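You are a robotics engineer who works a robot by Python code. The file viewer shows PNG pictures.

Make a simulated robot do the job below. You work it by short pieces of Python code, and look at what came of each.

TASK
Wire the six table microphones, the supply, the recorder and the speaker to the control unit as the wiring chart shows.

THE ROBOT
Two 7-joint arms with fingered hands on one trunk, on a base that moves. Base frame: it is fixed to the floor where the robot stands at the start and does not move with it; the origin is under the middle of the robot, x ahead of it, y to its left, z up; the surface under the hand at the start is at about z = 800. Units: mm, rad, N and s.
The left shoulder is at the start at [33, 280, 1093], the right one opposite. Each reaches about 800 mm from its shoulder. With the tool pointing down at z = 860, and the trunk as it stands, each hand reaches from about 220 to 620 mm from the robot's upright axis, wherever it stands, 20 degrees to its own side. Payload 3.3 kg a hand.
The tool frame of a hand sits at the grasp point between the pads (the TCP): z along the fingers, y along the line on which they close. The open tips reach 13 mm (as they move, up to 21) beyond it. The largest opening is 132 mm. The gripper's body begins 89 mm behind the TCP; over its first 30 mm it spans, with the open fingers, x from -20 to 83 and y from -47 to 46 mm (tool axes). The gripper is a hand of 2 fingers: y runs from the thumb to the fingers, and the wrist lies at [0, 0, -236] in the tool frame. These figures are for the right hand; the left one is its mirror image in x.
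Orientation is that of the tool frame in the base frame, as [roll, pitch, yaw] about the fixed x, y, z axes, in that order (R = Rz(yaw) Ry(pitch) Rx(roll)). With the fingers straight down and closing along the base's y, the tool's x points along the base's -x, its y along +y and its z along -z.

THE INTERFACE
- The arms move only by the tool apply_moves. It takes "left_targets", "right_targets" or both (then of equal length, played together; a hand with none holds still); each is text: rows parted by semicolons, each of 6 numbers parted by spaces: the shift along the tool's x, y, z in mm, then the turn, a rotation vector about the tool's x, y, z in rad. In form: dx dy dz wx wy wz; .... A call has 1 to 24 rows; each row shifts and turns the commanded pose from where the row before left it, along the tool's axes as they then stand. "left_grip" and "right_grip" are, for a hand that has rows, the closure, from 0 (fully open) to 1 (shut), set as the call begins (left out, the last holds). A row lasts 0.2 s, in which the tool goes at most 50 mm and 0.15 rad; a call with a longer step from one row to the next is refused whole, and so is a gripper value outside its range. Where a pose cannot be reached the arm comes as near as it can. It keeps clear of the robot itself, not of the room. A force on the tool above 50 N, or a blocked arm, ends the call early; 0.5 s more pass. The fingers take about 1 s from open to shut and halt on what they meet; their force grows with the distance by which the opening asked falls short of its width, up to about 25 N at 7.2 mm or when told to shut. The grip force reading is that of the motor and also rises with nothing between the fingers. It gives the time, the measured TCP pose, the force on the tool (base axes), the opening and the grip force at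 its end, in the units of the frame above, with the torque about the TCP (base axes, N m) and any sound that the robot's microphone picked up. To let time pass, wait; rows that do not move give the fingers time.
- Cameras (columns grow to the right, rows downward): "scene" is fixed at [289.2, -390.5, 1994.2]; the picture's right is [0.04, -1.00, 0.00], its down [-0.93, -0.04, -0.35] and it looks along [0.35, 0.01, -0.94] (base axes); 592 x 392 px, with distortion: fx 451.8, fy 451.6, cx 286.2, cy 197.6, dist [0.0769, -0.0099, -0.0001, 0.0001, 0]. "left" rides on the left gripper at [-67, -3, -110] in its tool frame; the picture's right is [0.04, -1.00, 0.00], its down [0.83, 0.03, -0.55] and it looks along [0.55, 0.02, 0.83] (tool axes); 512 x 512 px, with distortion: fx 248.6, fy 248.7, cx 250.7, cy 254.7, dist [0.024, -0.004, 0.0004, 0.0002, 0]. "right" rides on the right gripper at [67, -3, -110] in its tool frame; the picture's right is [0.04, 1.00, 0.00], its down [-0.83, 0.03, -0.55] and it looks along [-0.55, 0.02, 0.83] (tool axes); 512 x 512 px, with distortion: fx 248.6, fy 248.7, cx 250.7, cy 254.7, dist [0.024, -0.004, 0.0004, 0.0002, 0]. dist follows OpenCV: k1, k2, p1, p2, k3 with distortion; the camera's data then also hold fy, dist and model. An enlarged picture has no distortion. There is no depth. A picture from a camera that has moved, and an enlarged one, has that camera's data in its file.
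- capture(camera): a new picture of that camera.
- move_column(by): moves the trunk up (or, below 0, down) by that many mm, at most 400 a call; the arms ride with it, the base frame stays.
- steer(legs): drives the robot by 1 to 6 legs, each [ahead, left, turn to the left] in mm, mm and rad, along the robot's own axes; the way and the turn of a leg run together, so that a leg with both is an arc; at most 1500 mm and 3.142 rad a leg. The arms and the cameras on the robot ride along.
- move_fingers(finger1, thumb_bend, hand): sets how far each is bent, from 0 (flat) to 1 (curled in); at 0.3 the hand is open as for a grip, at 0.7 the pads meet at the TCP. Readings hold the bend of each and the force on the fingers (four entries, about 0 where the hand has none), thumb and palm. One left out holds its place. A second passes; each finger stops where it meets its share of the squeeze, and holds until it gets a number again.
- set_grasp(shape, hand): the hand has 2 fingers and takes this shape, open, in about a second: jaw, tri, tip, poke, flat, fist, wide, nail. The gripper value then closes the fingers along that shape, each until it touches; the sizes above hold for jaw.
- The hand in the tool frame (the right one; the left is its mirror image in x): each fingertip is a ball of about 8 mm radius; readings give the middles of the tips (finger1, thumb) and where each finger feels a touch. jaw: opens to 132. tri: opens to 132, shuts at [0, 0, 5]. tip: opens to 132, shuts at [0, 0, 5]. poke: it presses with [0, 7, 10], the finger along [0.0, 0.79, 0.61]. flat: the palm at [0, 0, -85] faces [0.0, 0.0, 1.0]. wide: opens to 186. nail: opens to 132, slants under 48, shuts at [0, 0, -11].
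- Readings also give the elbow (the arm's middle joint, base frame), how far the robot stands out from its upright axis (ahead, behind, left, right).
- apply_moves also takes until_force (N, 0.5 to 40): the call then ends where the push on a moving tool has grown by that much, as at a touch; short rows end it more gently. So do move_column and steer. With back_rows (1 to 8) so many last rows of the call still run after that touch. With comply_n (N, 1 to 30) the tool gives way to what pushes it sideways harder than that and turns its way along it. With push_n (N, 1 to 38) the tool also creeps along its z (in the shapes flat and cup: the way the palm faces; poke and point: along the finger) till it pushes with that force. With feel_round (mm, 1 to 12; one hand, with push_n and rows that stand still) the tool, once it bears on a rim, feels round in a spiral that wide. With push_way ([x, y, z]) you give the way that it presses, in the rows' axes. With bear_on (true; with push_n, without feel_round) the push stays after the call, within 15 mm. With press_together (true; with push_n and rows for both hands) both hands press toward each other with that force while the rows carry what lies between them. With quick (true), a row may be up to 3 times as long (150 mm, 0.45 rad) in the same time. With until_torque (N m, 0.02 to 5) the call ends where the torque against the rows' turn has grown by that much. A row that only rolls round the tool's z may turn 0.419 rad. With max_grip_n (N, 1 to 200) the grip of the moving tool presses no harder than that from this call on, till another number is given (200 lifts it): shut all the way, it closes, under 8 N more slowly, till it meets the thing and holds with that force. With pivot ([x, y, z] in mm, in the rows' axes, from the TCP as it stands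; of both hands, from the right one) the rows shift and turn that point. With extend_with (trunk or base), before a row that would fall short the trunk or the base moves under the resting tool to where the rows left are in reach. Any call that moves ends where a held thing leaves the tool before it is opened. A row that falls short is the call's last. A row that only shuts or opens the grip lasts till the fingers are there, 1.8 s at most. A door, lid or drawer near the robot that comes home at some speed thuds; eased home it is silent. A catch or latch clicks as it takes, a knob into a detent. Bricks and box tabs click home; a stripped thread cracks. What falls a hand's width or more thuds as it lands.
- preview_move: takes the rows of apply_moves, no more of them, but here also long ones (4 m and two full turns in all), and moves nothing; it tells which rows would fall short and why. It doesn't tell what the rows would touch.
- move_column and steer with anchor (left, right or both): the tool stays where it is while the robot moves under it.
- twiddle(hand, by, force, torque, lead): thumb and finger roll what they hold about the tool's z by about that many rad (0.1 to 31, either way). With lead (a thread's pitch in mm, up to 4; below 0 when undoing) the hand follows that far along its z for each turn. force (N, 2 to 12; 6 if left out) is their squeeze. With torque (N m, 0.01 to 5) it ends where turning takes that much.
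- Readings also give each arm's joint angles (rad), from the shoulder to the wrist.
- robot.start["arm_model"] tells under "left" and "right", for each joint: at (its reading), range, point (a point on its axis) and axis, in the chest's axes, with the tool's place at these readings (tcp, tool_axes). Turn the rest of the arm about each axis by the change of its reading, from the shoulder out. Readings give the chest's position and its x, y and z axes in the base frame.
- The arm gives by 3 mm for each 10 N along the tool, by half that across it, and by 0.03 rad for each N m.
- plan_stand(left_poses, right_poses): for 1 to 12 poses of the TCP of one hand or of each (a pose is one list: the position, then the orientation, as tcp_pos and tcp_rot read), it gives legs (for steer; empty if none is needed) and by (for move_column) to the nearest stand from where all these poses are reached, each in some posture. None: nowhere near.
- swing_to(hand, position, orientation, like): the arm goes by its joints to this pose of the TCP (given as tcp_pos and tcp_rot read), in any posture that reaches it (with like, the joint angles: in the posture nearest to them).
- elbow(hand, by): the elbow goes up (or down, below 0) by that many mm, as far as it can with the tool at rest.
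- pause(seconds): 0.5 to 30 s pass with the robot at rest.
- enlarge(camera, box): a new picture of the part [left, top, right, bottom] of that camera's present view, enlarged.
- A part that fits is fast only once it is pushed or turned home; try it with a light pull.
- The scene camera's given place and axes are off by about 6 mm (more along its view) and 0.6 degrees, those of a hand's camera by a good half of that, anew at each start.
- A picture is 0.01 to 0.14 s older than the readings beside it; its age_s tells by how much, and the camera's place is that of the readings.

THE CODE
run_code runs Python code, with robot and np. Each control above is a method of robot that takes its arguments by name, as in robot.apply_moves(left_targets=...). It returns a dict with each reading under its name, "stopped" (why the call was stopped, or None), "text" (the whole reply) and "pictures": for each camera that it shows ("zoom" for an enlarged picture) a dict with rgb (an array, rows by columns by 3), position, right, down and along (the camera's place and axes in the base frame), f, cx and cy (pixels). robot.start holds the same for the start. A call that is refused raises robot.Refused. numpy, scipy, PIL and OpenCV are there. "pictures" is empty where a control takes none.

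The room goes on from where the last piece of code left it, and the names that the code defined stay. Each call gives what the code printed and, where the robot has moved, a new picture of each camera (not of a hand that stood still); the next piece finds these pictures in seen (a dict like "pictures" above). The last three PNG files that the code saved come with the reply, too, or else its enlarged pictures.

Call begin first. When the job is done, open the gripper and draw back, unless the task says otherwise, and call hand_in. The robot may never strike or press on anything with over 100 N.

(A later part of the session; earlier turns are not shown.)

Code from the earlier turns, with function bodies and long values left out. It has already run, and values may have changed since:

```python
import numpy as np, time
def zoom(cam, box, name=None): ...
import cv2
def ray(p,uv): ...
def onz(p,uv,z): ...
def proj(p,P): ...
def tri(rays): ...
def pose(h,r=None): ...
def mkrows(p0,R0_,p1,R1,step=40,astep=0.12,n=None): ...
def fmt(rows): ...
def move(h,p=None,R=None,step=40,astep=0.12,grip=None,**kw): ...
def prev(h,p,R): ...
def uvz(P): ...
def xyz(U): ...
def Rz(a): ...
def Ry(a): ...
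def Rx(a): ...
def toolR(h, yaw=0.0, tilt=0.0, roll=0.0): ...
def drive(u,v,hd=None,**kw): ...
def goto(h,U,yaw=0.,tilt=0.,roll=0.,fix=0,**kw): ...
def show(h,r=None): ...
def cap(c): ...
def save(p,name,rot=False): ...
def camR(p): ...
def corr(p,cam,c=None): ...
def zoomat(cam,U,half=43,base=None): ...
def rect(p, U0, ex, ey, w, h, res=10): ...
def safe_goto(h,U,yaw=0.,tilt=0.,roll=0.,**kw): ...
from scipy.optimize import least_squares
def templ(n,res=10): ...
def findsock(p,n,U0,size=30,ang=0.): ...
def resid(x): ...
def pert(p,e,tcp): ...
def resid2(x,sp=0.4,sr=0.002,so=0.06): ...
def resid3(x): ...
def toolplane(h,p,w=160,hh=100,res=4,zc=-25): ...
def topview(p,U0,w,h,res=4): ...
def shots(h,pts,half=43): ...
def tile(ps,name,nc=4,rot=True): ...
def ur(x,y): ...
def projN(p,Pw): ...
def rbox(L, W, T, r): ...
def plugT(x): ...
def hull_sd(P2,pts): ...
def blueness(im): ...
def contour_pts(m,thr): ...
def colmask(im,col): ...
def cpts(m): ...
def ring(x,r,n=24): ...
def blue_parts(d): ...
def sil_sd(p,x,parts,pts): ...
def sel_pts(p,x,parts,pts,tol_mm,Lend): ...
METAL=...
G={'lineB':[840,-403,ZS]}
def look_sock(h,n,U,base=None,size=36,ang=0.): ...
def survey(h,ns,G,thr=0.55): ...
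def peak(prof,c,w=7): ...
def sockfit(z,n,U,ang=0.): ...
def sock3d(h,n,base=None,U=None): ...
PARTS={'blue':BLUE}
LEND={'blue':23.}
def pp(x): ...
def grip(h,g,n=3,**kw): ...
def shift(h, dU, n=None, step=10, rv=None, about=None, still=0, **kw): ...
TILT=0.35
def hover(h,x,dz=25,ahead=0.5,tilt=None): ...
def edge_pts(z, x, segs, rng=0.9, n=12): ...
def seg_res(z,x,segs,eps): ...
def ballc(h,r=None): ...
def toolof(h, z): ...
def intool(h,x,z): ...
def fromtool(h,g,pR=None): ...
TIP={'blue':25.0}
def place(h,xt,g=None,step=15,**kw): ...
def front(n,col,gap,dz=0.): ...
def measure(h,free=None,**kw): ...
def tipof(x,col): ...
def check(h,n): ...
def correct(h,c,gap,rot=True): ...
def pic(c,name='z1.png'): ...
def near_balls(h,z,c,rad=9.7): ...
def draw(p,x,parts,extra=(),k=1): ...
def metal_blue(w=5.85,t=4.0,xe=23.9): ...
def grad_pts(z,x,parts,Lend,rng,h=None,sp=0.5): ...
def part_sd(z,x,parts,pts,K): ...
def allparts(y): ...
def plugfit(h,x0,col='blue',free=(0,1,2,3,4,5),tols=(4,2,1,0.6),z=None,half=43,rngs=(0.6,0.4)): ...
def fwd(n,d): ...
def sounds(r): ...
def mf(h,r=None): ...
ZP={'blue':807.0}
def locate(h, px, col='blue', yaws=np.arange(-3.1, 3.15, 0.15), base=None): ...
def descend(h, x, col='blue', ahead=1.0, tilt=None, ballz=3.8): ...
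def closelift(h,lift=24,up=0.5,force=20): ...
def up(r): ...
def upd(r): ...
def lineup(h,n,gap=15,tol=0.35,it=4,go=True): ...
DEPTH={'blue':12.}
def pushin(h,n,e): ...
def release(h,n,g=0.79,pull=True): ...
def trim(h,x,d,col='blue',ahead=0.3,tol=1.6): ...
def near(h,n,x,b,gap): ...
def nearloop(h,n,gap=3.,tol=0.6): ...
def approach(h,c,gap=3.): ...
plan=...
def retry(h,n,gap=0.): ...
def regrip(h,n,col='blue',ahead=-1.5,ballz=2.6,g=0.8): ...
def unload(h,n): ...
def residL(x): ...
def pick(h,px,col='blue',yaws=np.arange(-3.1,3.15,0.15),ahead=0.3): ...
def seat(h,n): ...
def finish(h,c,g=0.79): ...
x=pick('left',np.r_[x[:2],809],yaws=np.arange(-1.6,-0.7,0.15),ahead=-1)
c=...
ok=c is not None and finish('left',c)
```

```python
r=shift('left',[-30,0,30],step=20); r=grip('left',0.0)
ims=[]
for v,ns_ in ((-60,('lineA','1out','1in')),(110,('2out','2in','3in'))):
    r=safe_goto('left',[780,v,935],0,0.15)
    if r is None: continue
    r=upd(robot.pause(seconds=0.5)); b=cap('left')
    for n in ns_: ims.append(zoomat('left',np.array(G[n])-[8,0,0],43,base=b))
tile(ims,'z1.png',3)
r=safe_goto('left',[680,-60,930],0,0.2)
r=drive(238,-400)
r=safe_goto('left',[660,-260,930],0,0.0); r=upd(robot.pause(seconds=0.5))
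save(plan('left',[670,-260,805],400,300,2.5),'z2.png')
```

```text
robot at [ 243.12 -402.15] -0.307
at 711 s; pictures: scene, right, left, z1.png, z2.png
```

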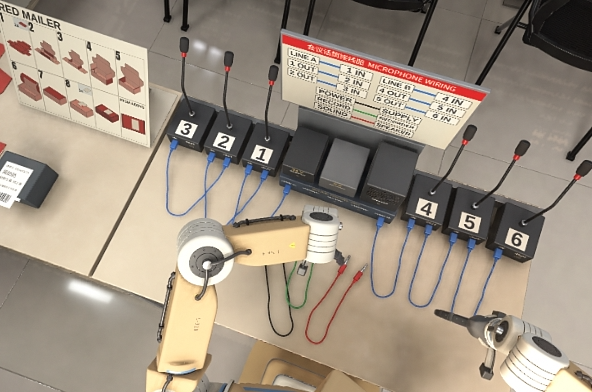

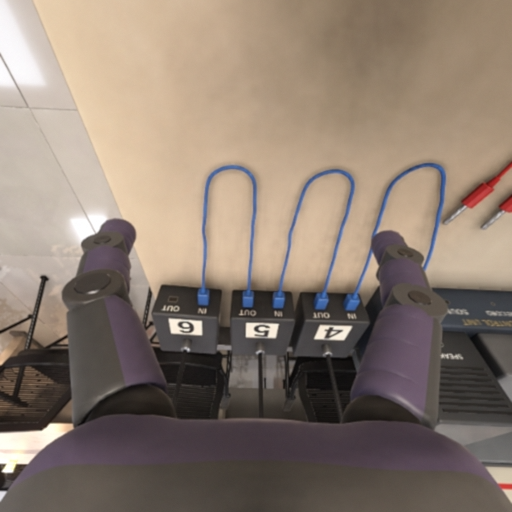

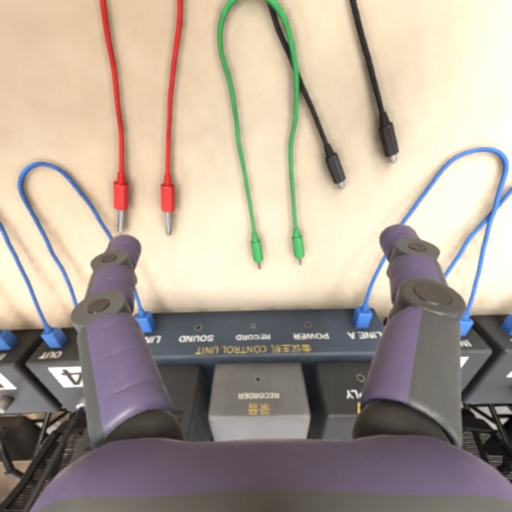

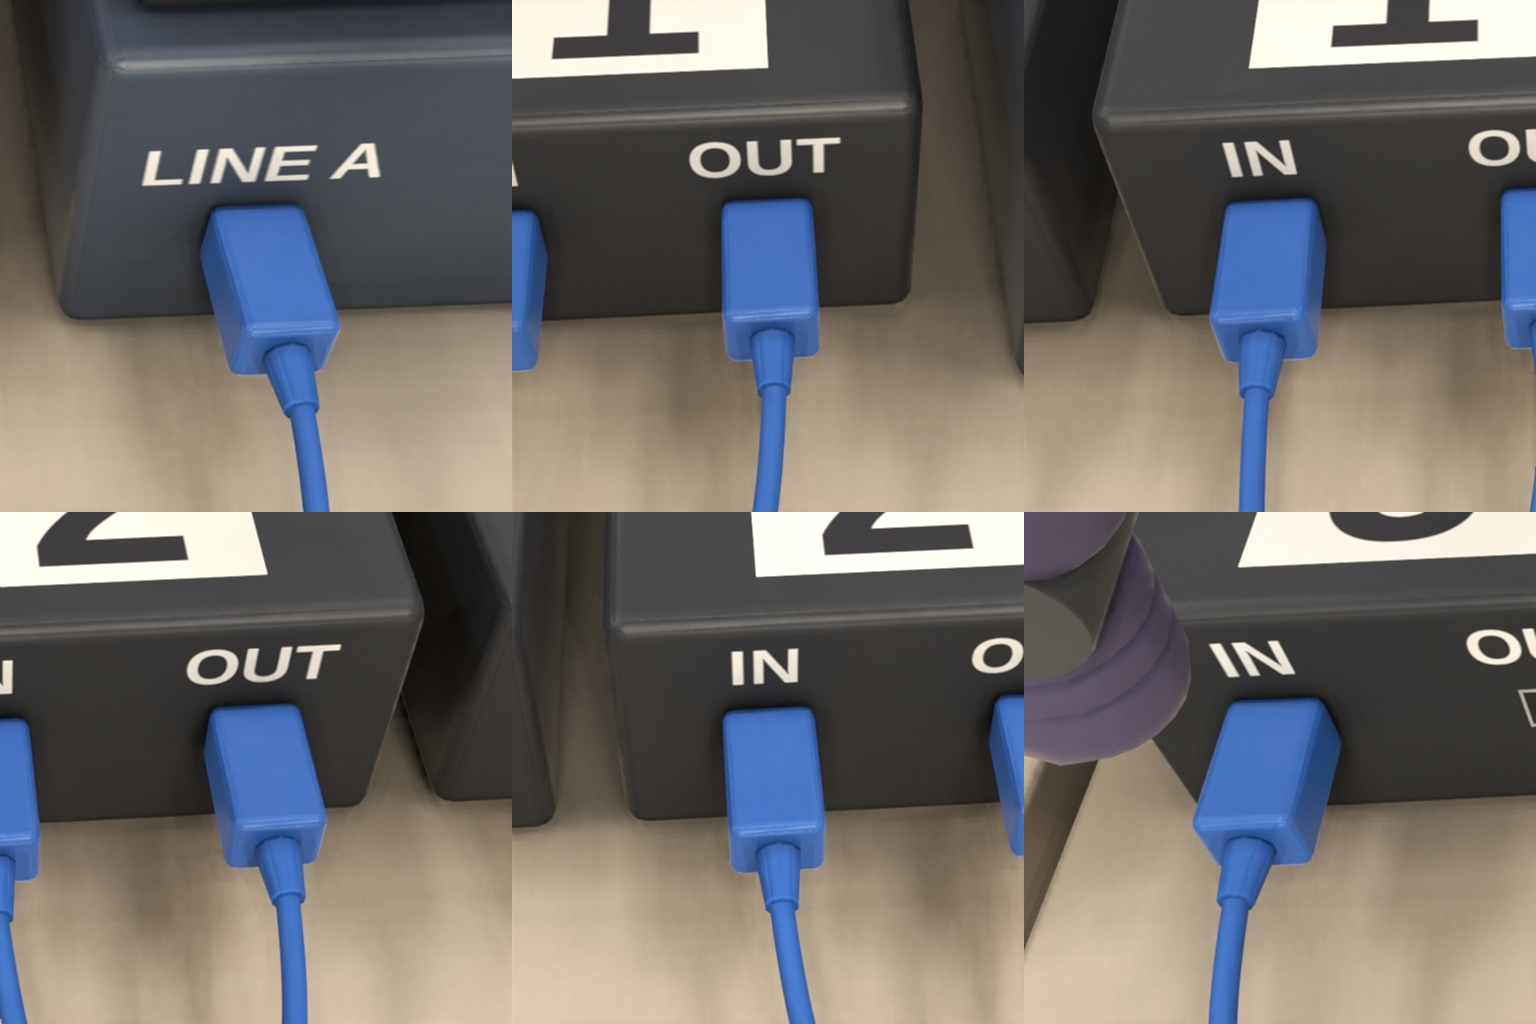

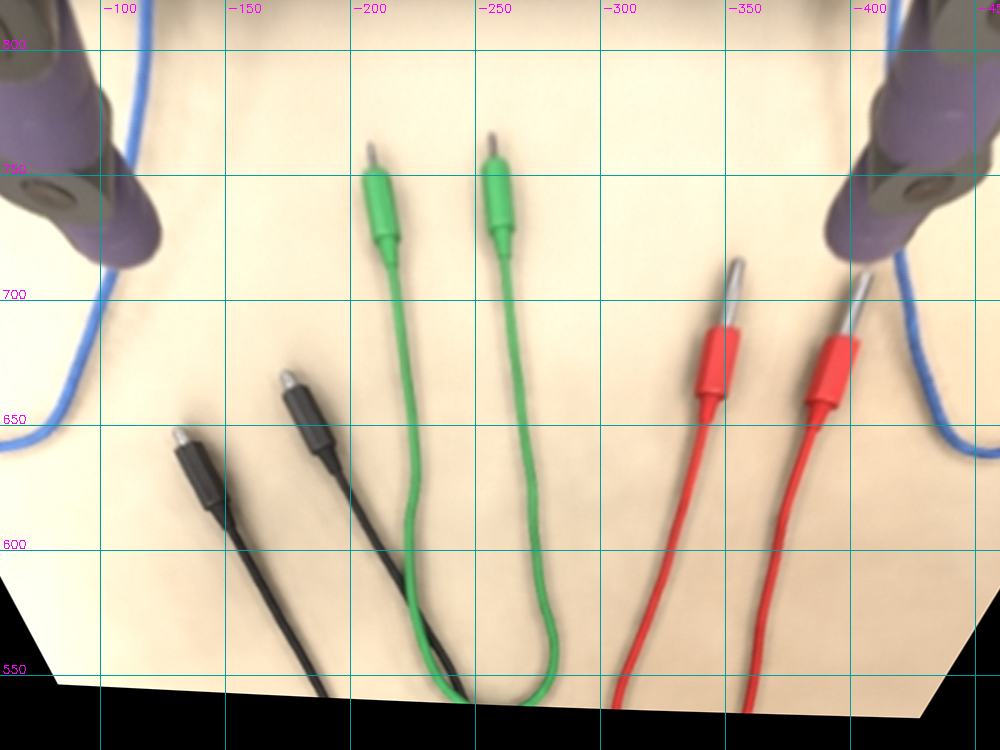

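```python
RP=dict(g1=[738,-212,805.5,0.17],g2=[742,-259,805.5,0.08],k1=[630,-140,806,0.5],k2=[652,-184,806,0.48],r1=[675,-347,807,-0.2],r2=[672,-393,807,-0.4])
RV={}
def rview(U,yw,tl,ns_):
    r=safe_goto('left',U,yw,tl)
    if r is None: return
    r=upd(robot.pause(seconds=0.5)); b=cap('left')
    for n in ns_:
        a=RP[n][3]; P=np.array(RP[n][:3])+(10 if n[0]=='r' else 2)*np.array([np.cos(a),np.sin(a),0])
        z=zoomat('left',P,60 if n[0]=='r' else 50,base=b)
        if z is not None: RV.setdefault(n,[]).append(corr(z,'left'))
rview([735,-235,850],0.1,TILT,['g1','g2'])
rview([735,-240,850],-1.1,TILT,['g1','g2'])
rview([650,-170,850],-0.7,TILT,['k1','k2'])
rview([640,-165,850],0.5,TILT,['k1','k2'])
rview([685,-365,855],-0.3,TILT,['r1','r2'])
rview([680,-370,855],-1.4,TILT,['r1','r2'])
for i,k in enumerate('gkr'): tile(RV[k+'1']+RV[k+'2'],'z%d.png'%(i+1),2)
```

```text
at 727 s; pictures: scene, left, z1.png, z2.png, z3.png
```

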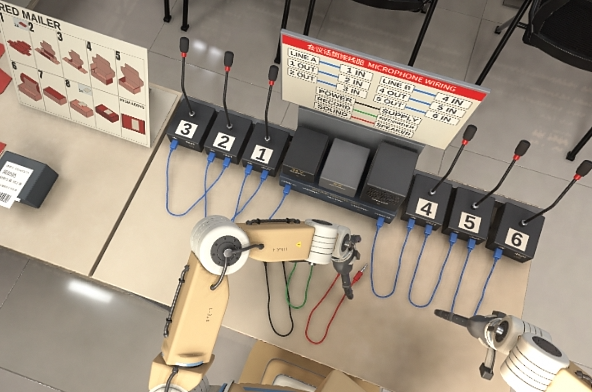

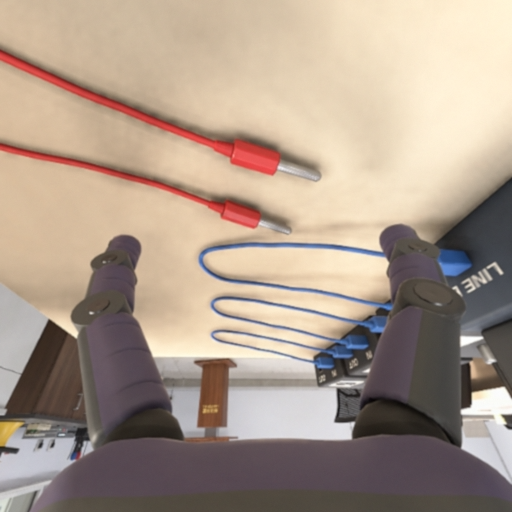

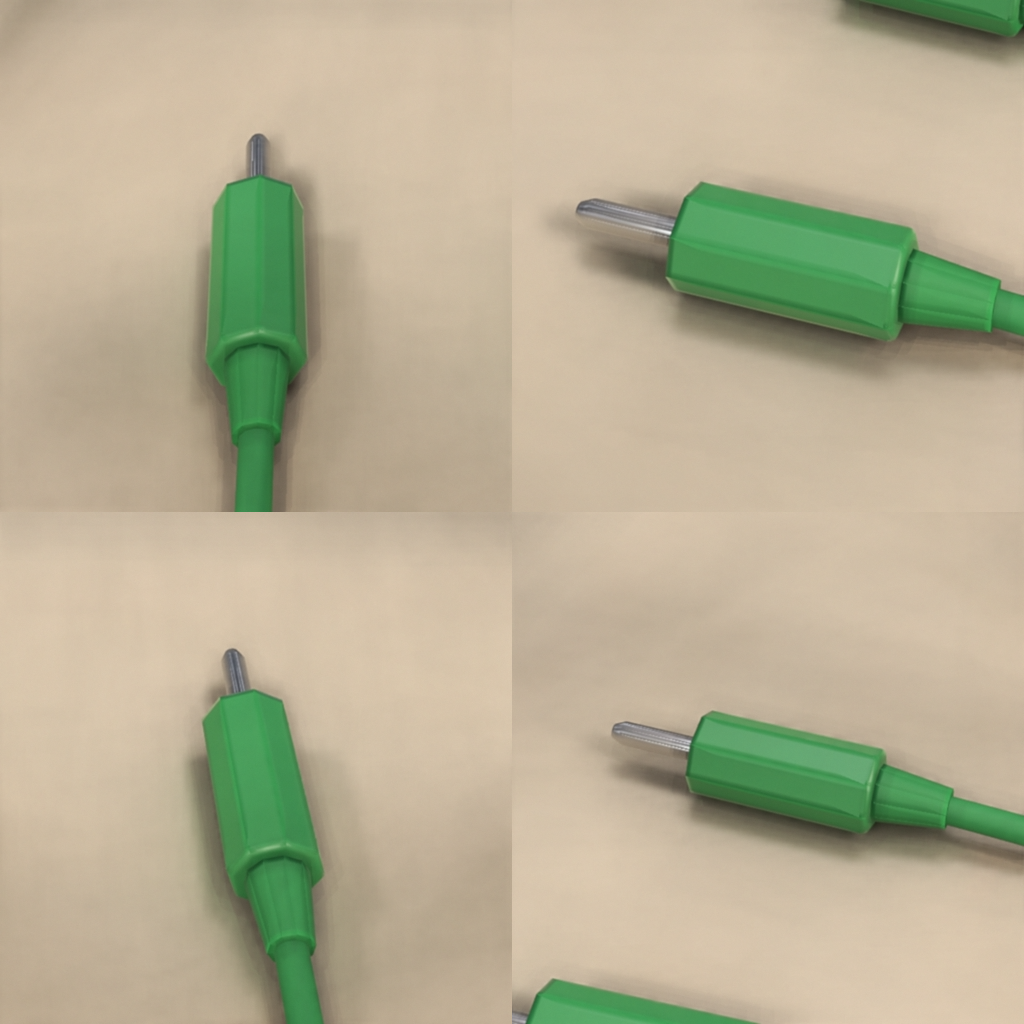

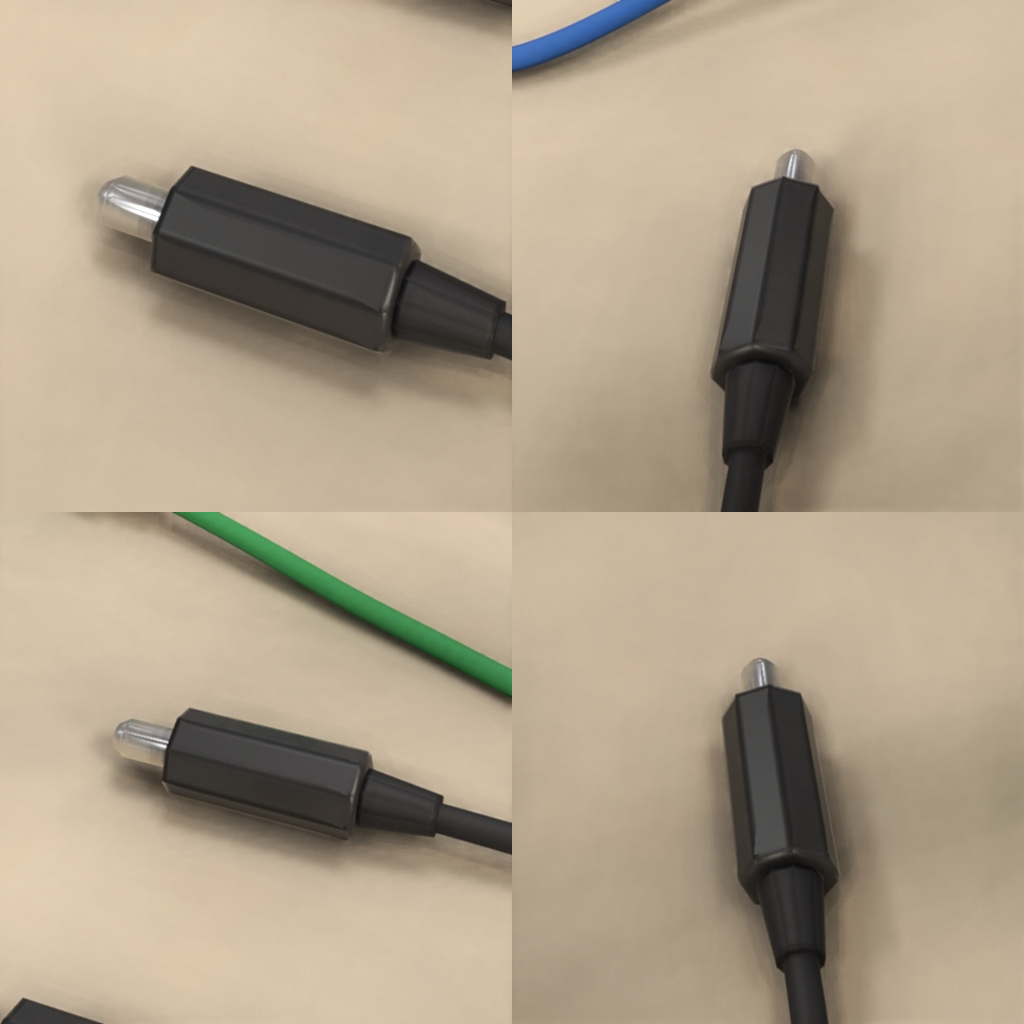

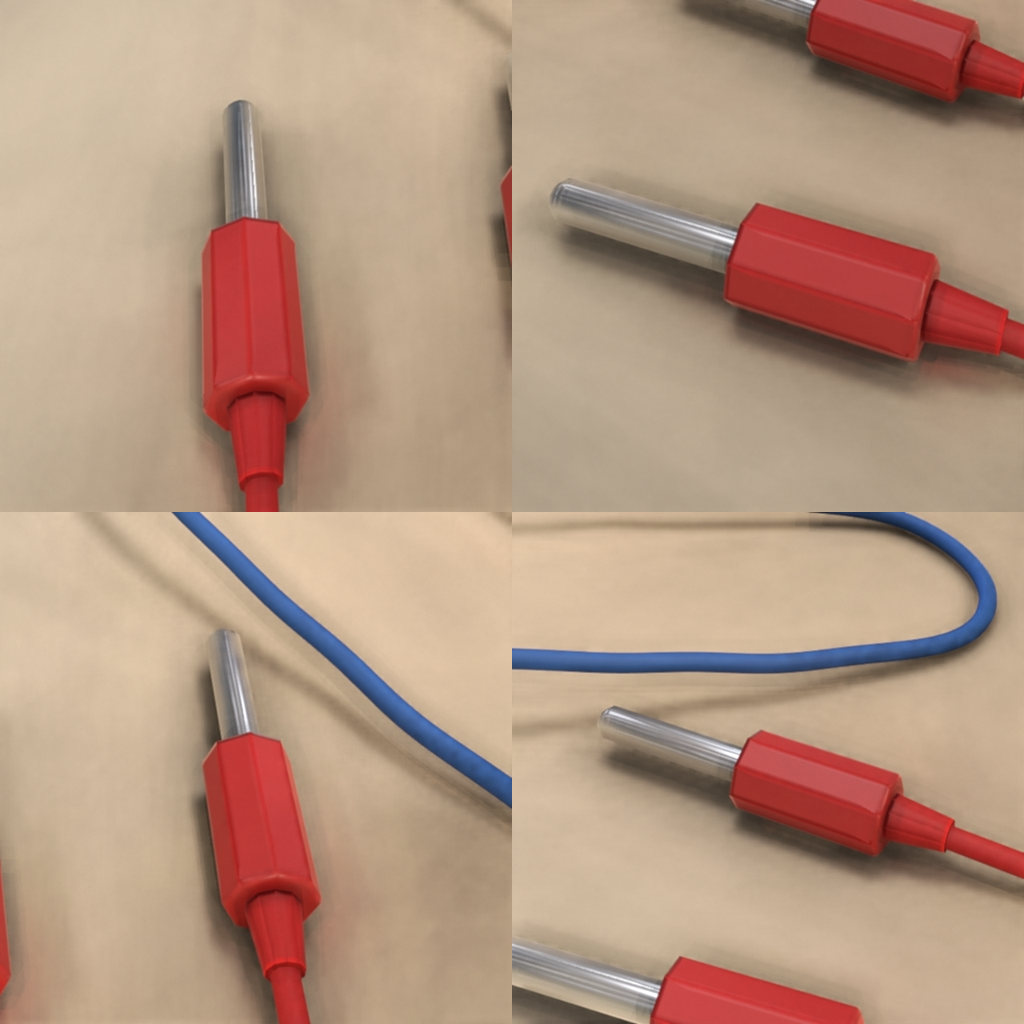

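```python
def octr(x,r): return ring(x,r,8)
def round_parts(y):
    L,R_,ch,rp,Lp,tc=y
    return [np.vstack([octr(L/2,R_),octr(-L/2+ch,R_),octr(-L/2,R_-ch)]),np.vstack([ring(-L/2,4.0),ring(-L/2-10,2.7)]),np.vstack([ring(L/2-1,rp),ring(L/2+Lp-tc,rp),ring(L/2+Lp,max(rp-tc*0.85,0.2))])]
_cm=colmask
def colmask(im,col):
    if col=='black':
        f=cv2.GaussianBlur(im.astype(np.float32),(0,0),0.7); return (105-f.max(2))/255
    return _cm(im,col)
RD={'green':np.array([26,5.7,0.8,1.75,12,1.3]),'black':np.array([26,5.9,0.8,2.75,7,1.5]),'red':np.array([26,7.3,0.8,3.17,27,1.3])}
COL={'g':'green','k':'black','r':'red'}; XR={}
for k,col in COL.items():
    y=RD[col]; pr=round_parts(y); PARTS[col]=pr[:2]; METAL[col]=pr[2]; LEND[col]=23.
    obs=[]
    for n in (k+'1',k+'2'):
        for z in RV[n]:
            x=np.array(RP[n]+[0,0],float); c=cpts(colmask(z['rgb'],col))
            for tol in (6,4,2,1):
                pts,sc=sel_pts(z,x,PARTS[col],c,tol,23)
                s=least_squares(lambda q:sil_sd(z,np.r_[q[:2],x[2],q[2],0,0],PARTS[col],pts[::3])/sc,x[[0,1,3]],loss='cauchy',f_scale=tol/4,x_scale=[1,1,.03]); x[[0,1,3]]=s.x
            obs.append([n,x,z])
    for rng in (1.5,1.0,0.6,0.4):
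        S=[grad_pts(z,x,round_parts(y),23,rng,None,0.3) for n,x,z in obs]
        def f(q):
            parts=round_parts(q[:6]); out=[]; XX=q[6:].reshape(-1,5)
            for i,((n,x,z),(pts,K,sc)) in enumerate(zip(obs,S)):
                out.append(part_sd(z,np.r_[XX[i,:4],0,XX[i,4]],parts,pts,K)/sc); out.append([(XX[i,2]-800-q[1]*0.96)*0.15,XX[i,4]*0.1])
            out.append((XX[0,:3]-XX[1,:3])*0.1); out.append((XX[2,:3]-XX[3,:3])*0.1); out.append([(q[0]-26)*1.0])
            return np.concatenate(out)
        s=least_squares(f,np.r_[y,np.concatenate([x[[0,1,2,3,5]] for n,x,z in obs])],loss='soft_l1',f_scale=0.05); y=s.x[:6]
        for o,q in zip(obs,s.x[6:].reshape(-1,5)): o[1]=np.r_[q[:4],0,q[4]]
    print(col,y,np.median(np.abs(s.fun)))
    for n,x,z in obs: print('  ',n,pp(x)); XR[n]=x
    RD[col]=y; pr=round_parts(y); PARTS[col]=pr[:2]; METAL[col]=pr[2]
    tile([draw(z,x,pr) for n,x,z in obs],'z%d.png'%('gkr'.index(k)+1),2,False)
```

```text
green [25.94  5.97  0.64 -0.   12.56 -1.97] 0.02525272650555855
   g1 [ 737.31 -212.38  803.93]  ypr [10.5  0.  15.9]
   g1 [ 737.35 -213.52  804.41]  ypr [10.3  0.  14.1]
   g2 [ 740.04 -259.35  805.21]  ypr [6.2 0.  8.6]
   g2 [ 741.04 -259.8   805.04]  ypr [6.2 0.  7.5]
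black [26.02  5.77  0.76  2.84  7.22  1.34] 0.04019247801776152
   k1 [ 629.39 -141.41  806.06]  ypr [27.6  0.   2.6]
   k1 [ 628.4  -143.04  806.09]  ypr [27.6  0.  -6. ]
   k2 [ 651.79 -184.01  806.32]  ypr [ 26.2   0.  -17.7]
   k2 [ 650.49 -185.01  806.04]  ypr [28.2  0.  11.4]
red [26.07  6.95  0.63  3.15 29.56  1.21] 0.033472264553850495
   r1 [ 674.43 -346.04  805.99]  ypr [-11.4   0.   -0.1]
   r1 [ 675.56 -347.21  805.99]  ypr [-11.5   0.    1. ]
   r2 [ 670.37 -391.63  806.62]  ypr [-18.6   0.   -2.7]
   r2 [ 671.96 -392.78  806.24]  ypr [-18.6   0.    0.6]
at 727 s; pictures: z1.png, z2.png, z3.png
```

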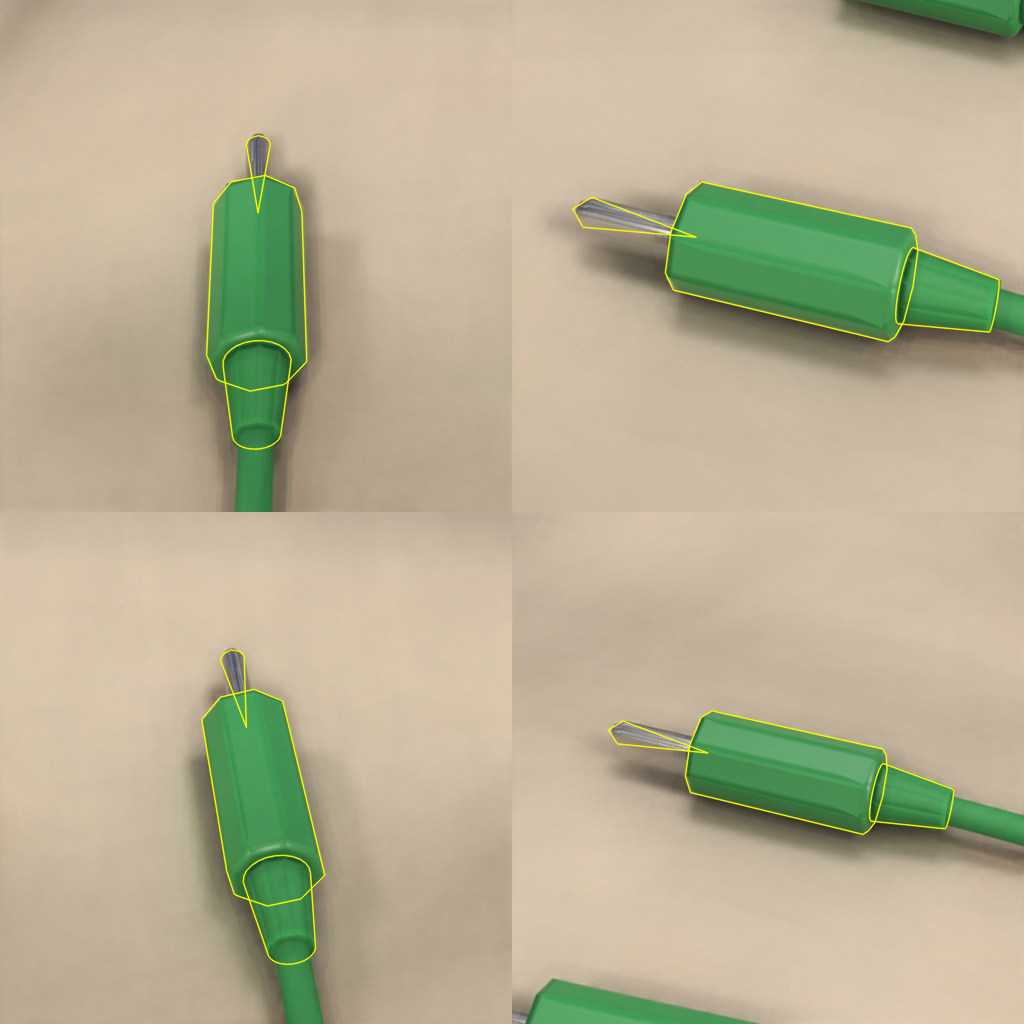

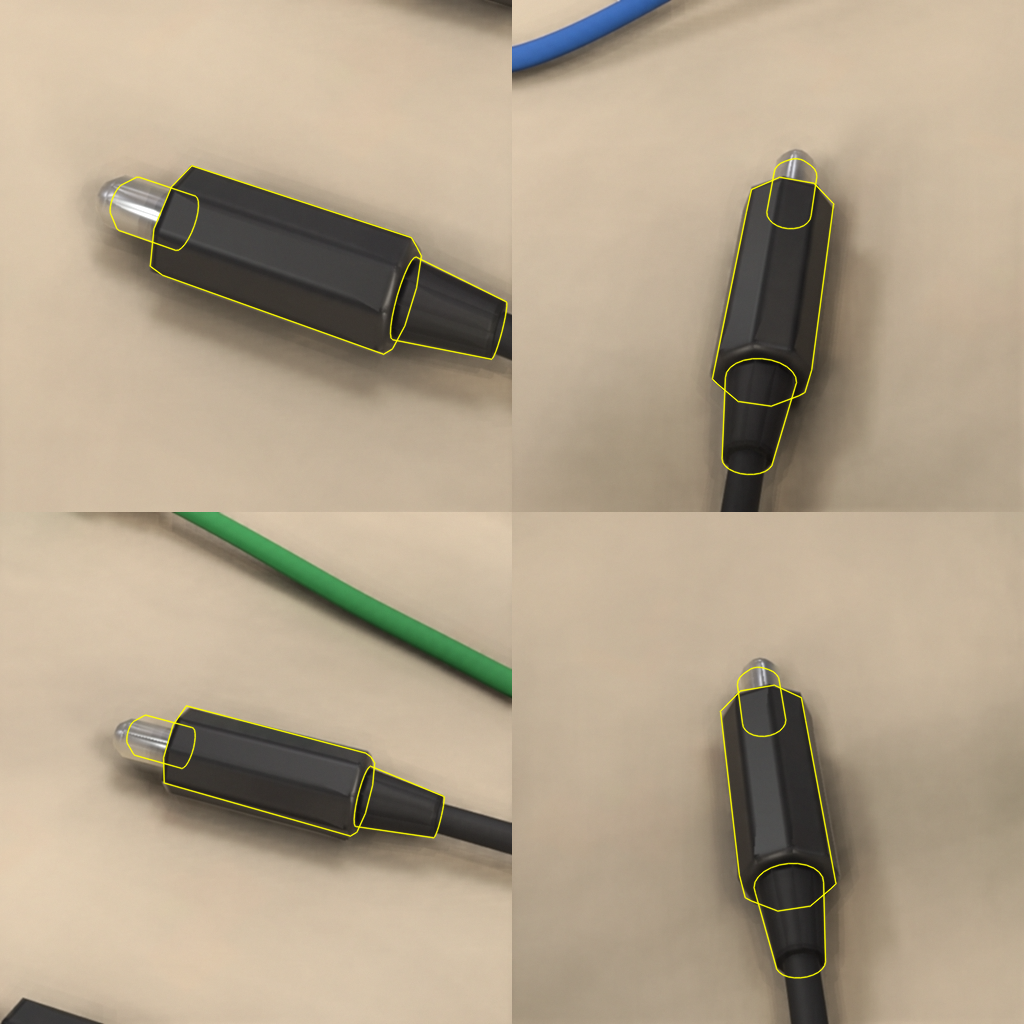

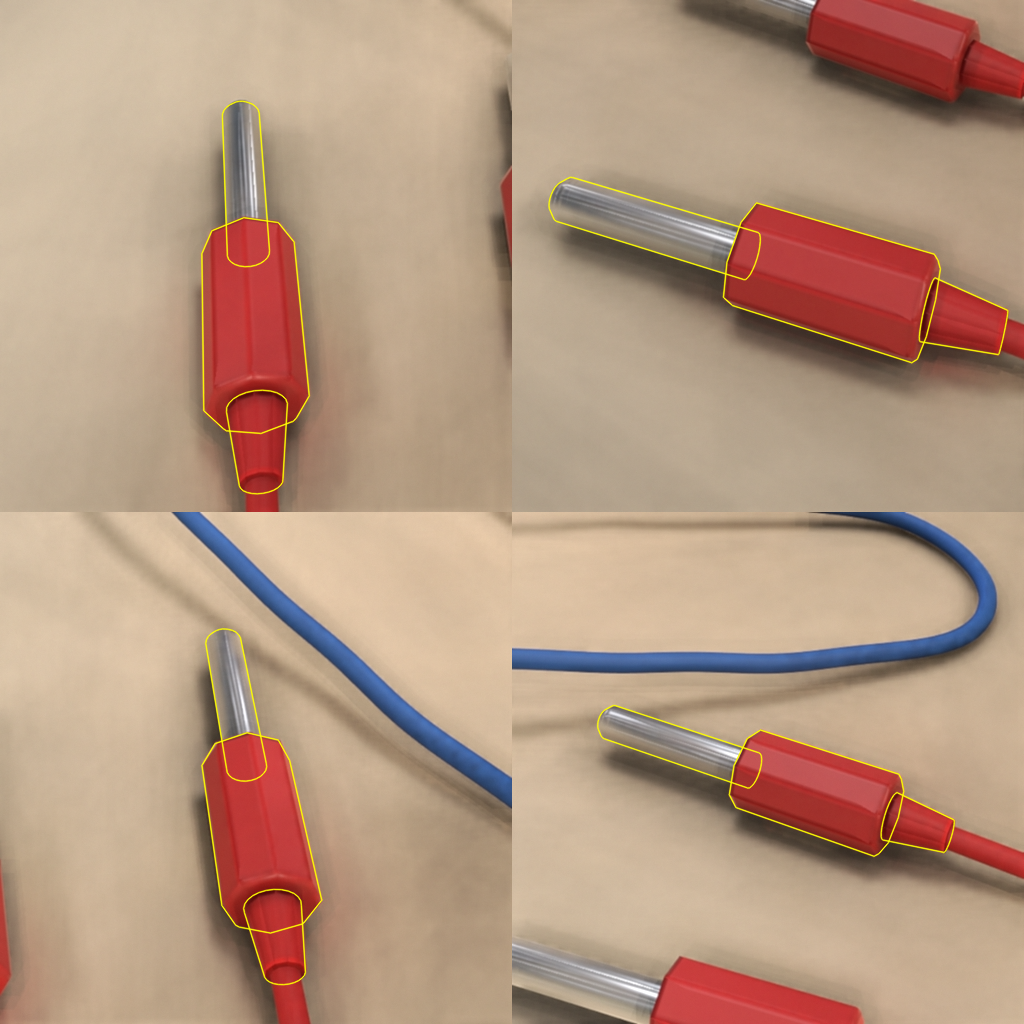

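```python
RD={'green':np.array([26,5.75,0.7,1.75,14,1.3]),'black':np.array([26,5.75,0.7,2.75,9,1.5]),'red':np.array([26,7.0,0.7,3.17,30,1.3])}
OBR={}
for k,col in COL.items():
    y=RD[col].copy(); pr=round_parts(y); PARTS[col]=pr[:2]; obs=[]
    for n in (k+'1',k+'2'):
        for z in RV[n]:
            x=XR[n].copy(); x[2]=800+y[1]; x[5]=0; c=cpts(colmask(z['rgb'],col))
            for tol in (3,2,1,0.5):
                pts,sc=sel_pts(z,x,PARTS[col],c,tol,23)
                s=least_squares(lambda q:sil_sd(z,np.r_[q[:2],x[2],q[2],0,0],PARTS[col],pts[::3])/sc,x[[0,1,3]],loss='cauchy',f_scale=tol/4,x_scale=[1,1,.03]); x[[0,1,3]]=s.x
            obs.append([n,x,z])
    for rng in (0.8,0.5,0.35):
        S=[grad_pts(z,x,round_parts(y),23,rng,None,0.3) for n,x,z in obs]
        def f(q):
            parts=round_parts(np.r_[26,q[0],q[1],y[3],q[2],q[3]]); out=[]; XX=q[4:].reshape(-1,4)
            for i,((n,x,z),(pts,K,sc)) in enumerate(zip(obs,S)):
                out.append(part_sd(z,np.r_[XX[i],0,0],parts,pts,K)/sc); out.append([(XX[i,2]-800-q[0])*0.1])
            return np.concatenate(out)
        s=least_squares(f,np.r_[y[[1,2,4,5]],np.concatenate([x[:4] for n,x,z in obs])],loss='soft_l1',f_scale=0.05); y[[1,2,4,5]]=s.x[:4]
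        for o,q in zip(obs,s.x[4:].reshape(-1,4)): o[1]=np.r_[q,0,0]
    print(col,y,np.median(np.abs(s.fun)))
    for n,x,z in obs: print('  ',n,pp(x)); XR[n]=x
    RD[col]=y; pr=round_parts(y); PARTS[col]=pr[:2]; METAL[col]=pr[2]; OBR[col]=obs
    TIP[col]=13+y[4]; DEPTH[col]=y[4]; ZP[col]=800+y[1]
tile([draw(z,x,round_parts(RD[col])) for col in ('green','black') for n,x,z in OBR[col][:3]],'z1.png',3,False)
```

```text
green [26.    6.02  0.    1.75 13.62  0.92] 0.058245838551459136
   g1 [ 739.32 -211.7   801.93]  ypr [10.4  0.   0. ]
   g1 [ 736.4  -212.65  806.08]  ypr [10.3  0.   0. ]
   g2 [ 744.58 -259.69  800.57]  ypr [6. 0. 0.]
   g2 [ 741.82 -261.13  803.49]  ypr [6. 0. 0.]
black [26.    5.91  0.53  2.75  9.24  1.51] 0.029383268120007508
   k1 [ 630.12 -141.79  804.72]  ypr [27.7  0.   0. ]
   k1 [ 628.68 -143.88  805.71]  ypr [33.1  0.   0. ]
   k2 [ 652.59 -184.57  804.87]  ypr [27.7  0.   0. ]
   k2 [ 652.09 -184.77  804.28]  ypr [27.6  0.   0. ]
red [26.    6.96  0.59  3.17 29.64  1.34] 0.0304807744298285
   r1 [ 674.49 -346.06  805.92]  ypr [-11.4   0.    0. ]
   r1 [ 675.55 -347.13  806.12]  ypr [-11.5   0.    0. ]
   r2 [ 670.26 -391.56  806.83]  ypr [-18.6   0.    0. ]
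   r2 [ 671.98 -392.88  806.13]  ypr [-18.6   0.    0. ]
at 727 s; pictures: z1.png
```

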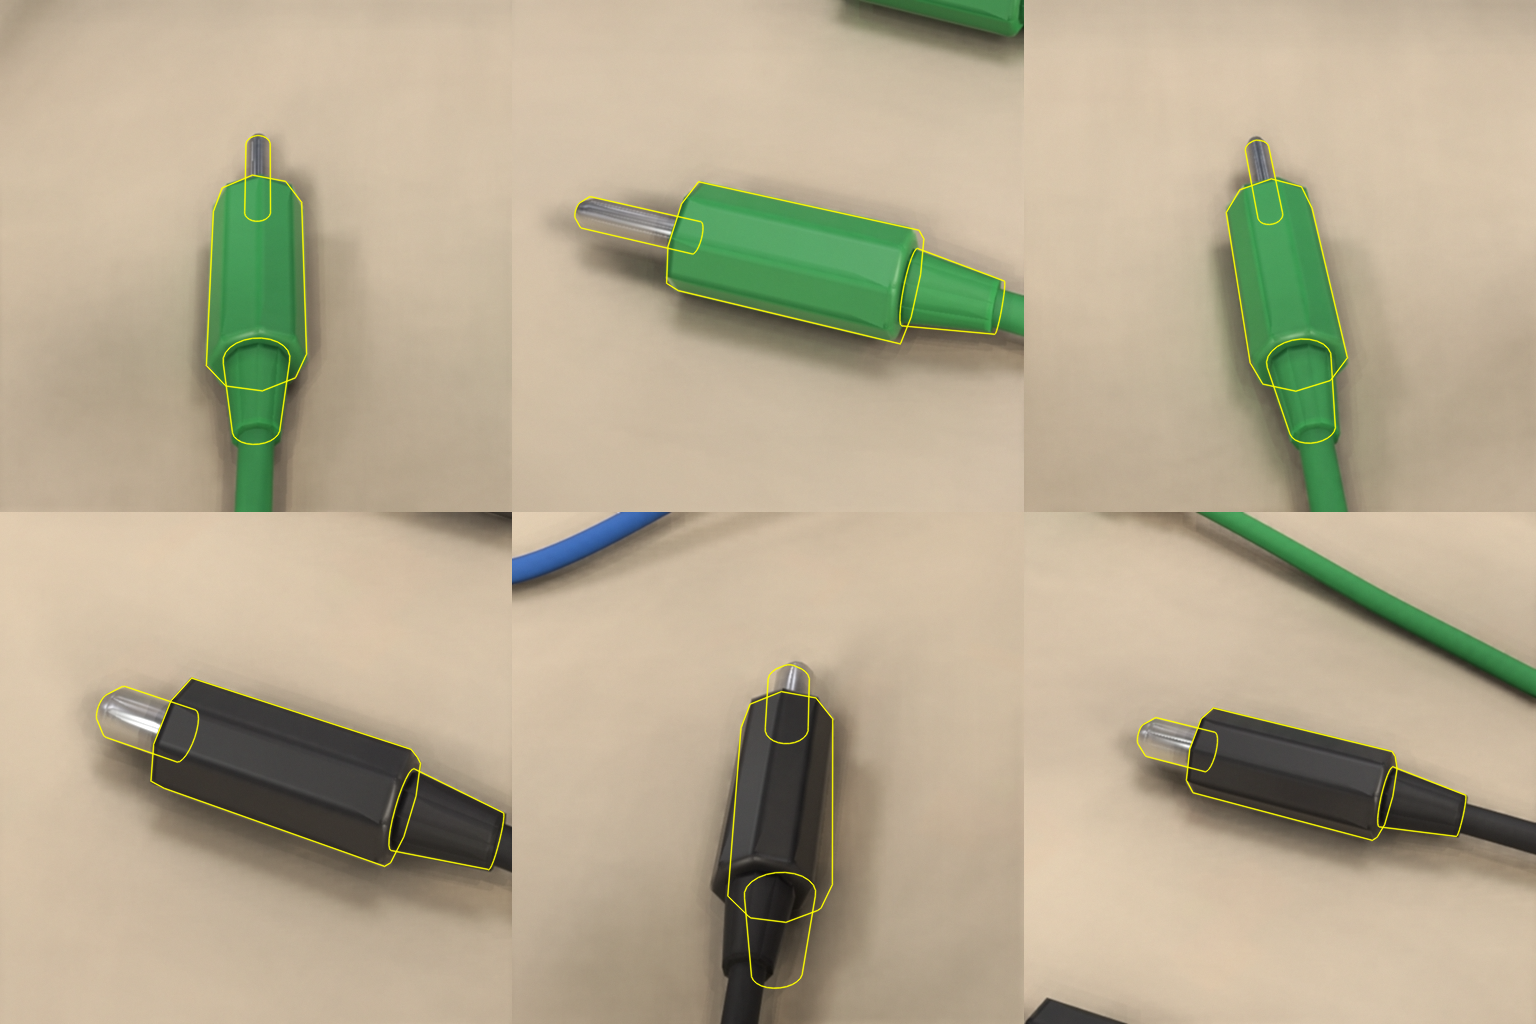

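```python
def colmask(im,col):
    if col=='black':
        f=cv2.GaussianBlur(im.astype(np.float32),(0,0),0.7); return (88-f.max(2))/255
    return _cm(im,col)
def round_parts(y):
    L,R_,ch,rp,Lp,tc=y
    return [np.vstack([octr(L/2,R_),octr(-L/2+ch,R_),octr(-L/2,R_-ch)]),np.vstack([ring(-L/2,4.0),ring(-L/2-10,2.7)]),np.vstack([ring(L/2-1,rp),ring(L/2+Lp-tc,rp),ring(L/2+Lp,max(rp-tc*0.85,0.2))])]
X0=dict(g1=[737.3,-212.8,805.7,0.18],g2=[740.5,-259.5,805.7,0.105],k1=[629,-142,805.8,0.482],k2=[651.5,-184.5,805.8,0.482],r1=[675,-346.6,807,-0.2],r2=[671,-392.2,807,-0.325])
RD={'green':np.array([25,5.7,0.7,1.75,14,1.3]),'black':np.array([26,5.85,0.7,2.75,9.3,1.5]),'red':np.array([26,7.0,0.7,3.17,30,1.3])}
for k,col in COL.items():
    y=RD[col].copy(); pr=round_parts(y); PARTS[col]=pr[:2]; obs=[]
    for n in (k+'1',k+'2'):
        for z in RV[n]:
            x=np.array(X0[n]+[0,0],float); c=cpts(colmask(z['rgb'],col))
            for tol in (3,2,1,0.5):
                pts,sc=sel_pts(z,x,PARTS[col],c,tol,23)
                s=least_squares(lambda q:sil_sd(z,np.r_[q[:2],x[2],x[3],0,0],PARTS[col],pts[::3])/sc,x[[0,1]],loss='cauchy',f_scale=tol/4); x[[0,1]]=s.x
            obs.append([n,x,z])
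    for rng in (0.8,0.6,0.4,0.3):
        S=[grad_pts(z,x,round_parts(y),23,rng,None,0.3) for n,x,z in obs]
        def f(q):
            parts=round_parts(np.r_[q[0],q[1],0.7,y[3],q[2],q[3]]); out=[]; XX=q[4:].reshape(-1,4)
            for i,((n,x,z),(pts,K,sc)) in enumerate(zip(obs,S)):
                out.append(part_sd(z,np.r_[XX[i],0,0],parts,pts,K)/sc); out.append(np.repeat((XX[i,2]-799.6-q[1])*0.05,10))
            out.append(np.repeat((XX[0,:3]-XX[1,:3])*0.03,10)); out.append(np.repeat((XX[2,:3]-XX[3,:3])*0.03,10))
            return np.concatenate(out)
        s=least_squares(f,np.r_[y[[0,1,4,5]],np.concatenate([x[:4] for n,x,z in obs])],loss='soft_l1',f_scale=0.05,x_scale=np.r_[1,.3,1,.3,np.tile([1,1,1,.03],4)]); y[[0,1,4,5]]=s.x[:4]
        for o,q in zip(obs,s.x[4:].reshape(-1,4)): o[1]=np.r_[q,0,0]
    print(col,y,np.median(np.abs(s.fun)))
    for n,x,z in obs: print('  ',n,pp(x)); XR[n]=x
    RD[col]=y; pr=round_parts(y); PARTS[col]=pr[:2]; METAL[col]=pr[2]; OBR[col]=obs
    TIP[col]=y[0]/2+y[4]; DEPTH[col]=y[4]; ZP[col]=800+y[1]
tile([draw(z,x,round_parts(RD[col])) for col in ('green','black') for n,x,z in OBR[col][:3]],'z1.png',3,False)
```

```text
green [26.07  5.96  0.7   1.75 13.62  1.19] 0.04163789252002175
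   g1 [ 737.87 -212.14  803.31]  ypr [10.5  0.   0. ]
   g1 [ 735.22 -211.5   808.32]  ypr [10.1  0.   0. ]
   g2 [ 744.44 -259.64  800.93]  ypr [6. 0. 0.]
   g2 [ 741.14 -260.01  804.79]  ypr [6.1 0.  0. ]
black [26.18  5.91  0.7   2.75  9.24  1.46] 0.03172639207050267
   k1 [ 630.08 -141.84  804.67]  ypr [27.7  0.   0. ]
   k1 [ 629.5  -141.77  804.21]  ypr [27.7  0.   0. ]
   k2 [ 652.69 -184.75  804.65]  ypr [27.7  0.   0. ]
   k2 [ 652.1  -184.78  804.18]  ypr [27.6  0.   0. ]
red [26.17  6.99  0.7   3.17 29.76  1.38] 0.036313860209539174
   r1 [ 674.79 -346.09  805.41]  ypr [-11.4   0.    0. ]
   r1 [ 675.59 -347.39  805.69]  ypr [-11.5   0.    0. ]
   r2 [ 670.45 -391.7   806.5 ]  ypr [-18.6   0.    0. ]
   r2 [ 671.99 -393.29  805.71]  ypr [-18.6   0.    0. ]
at 727 s; pictures: z1.png
```

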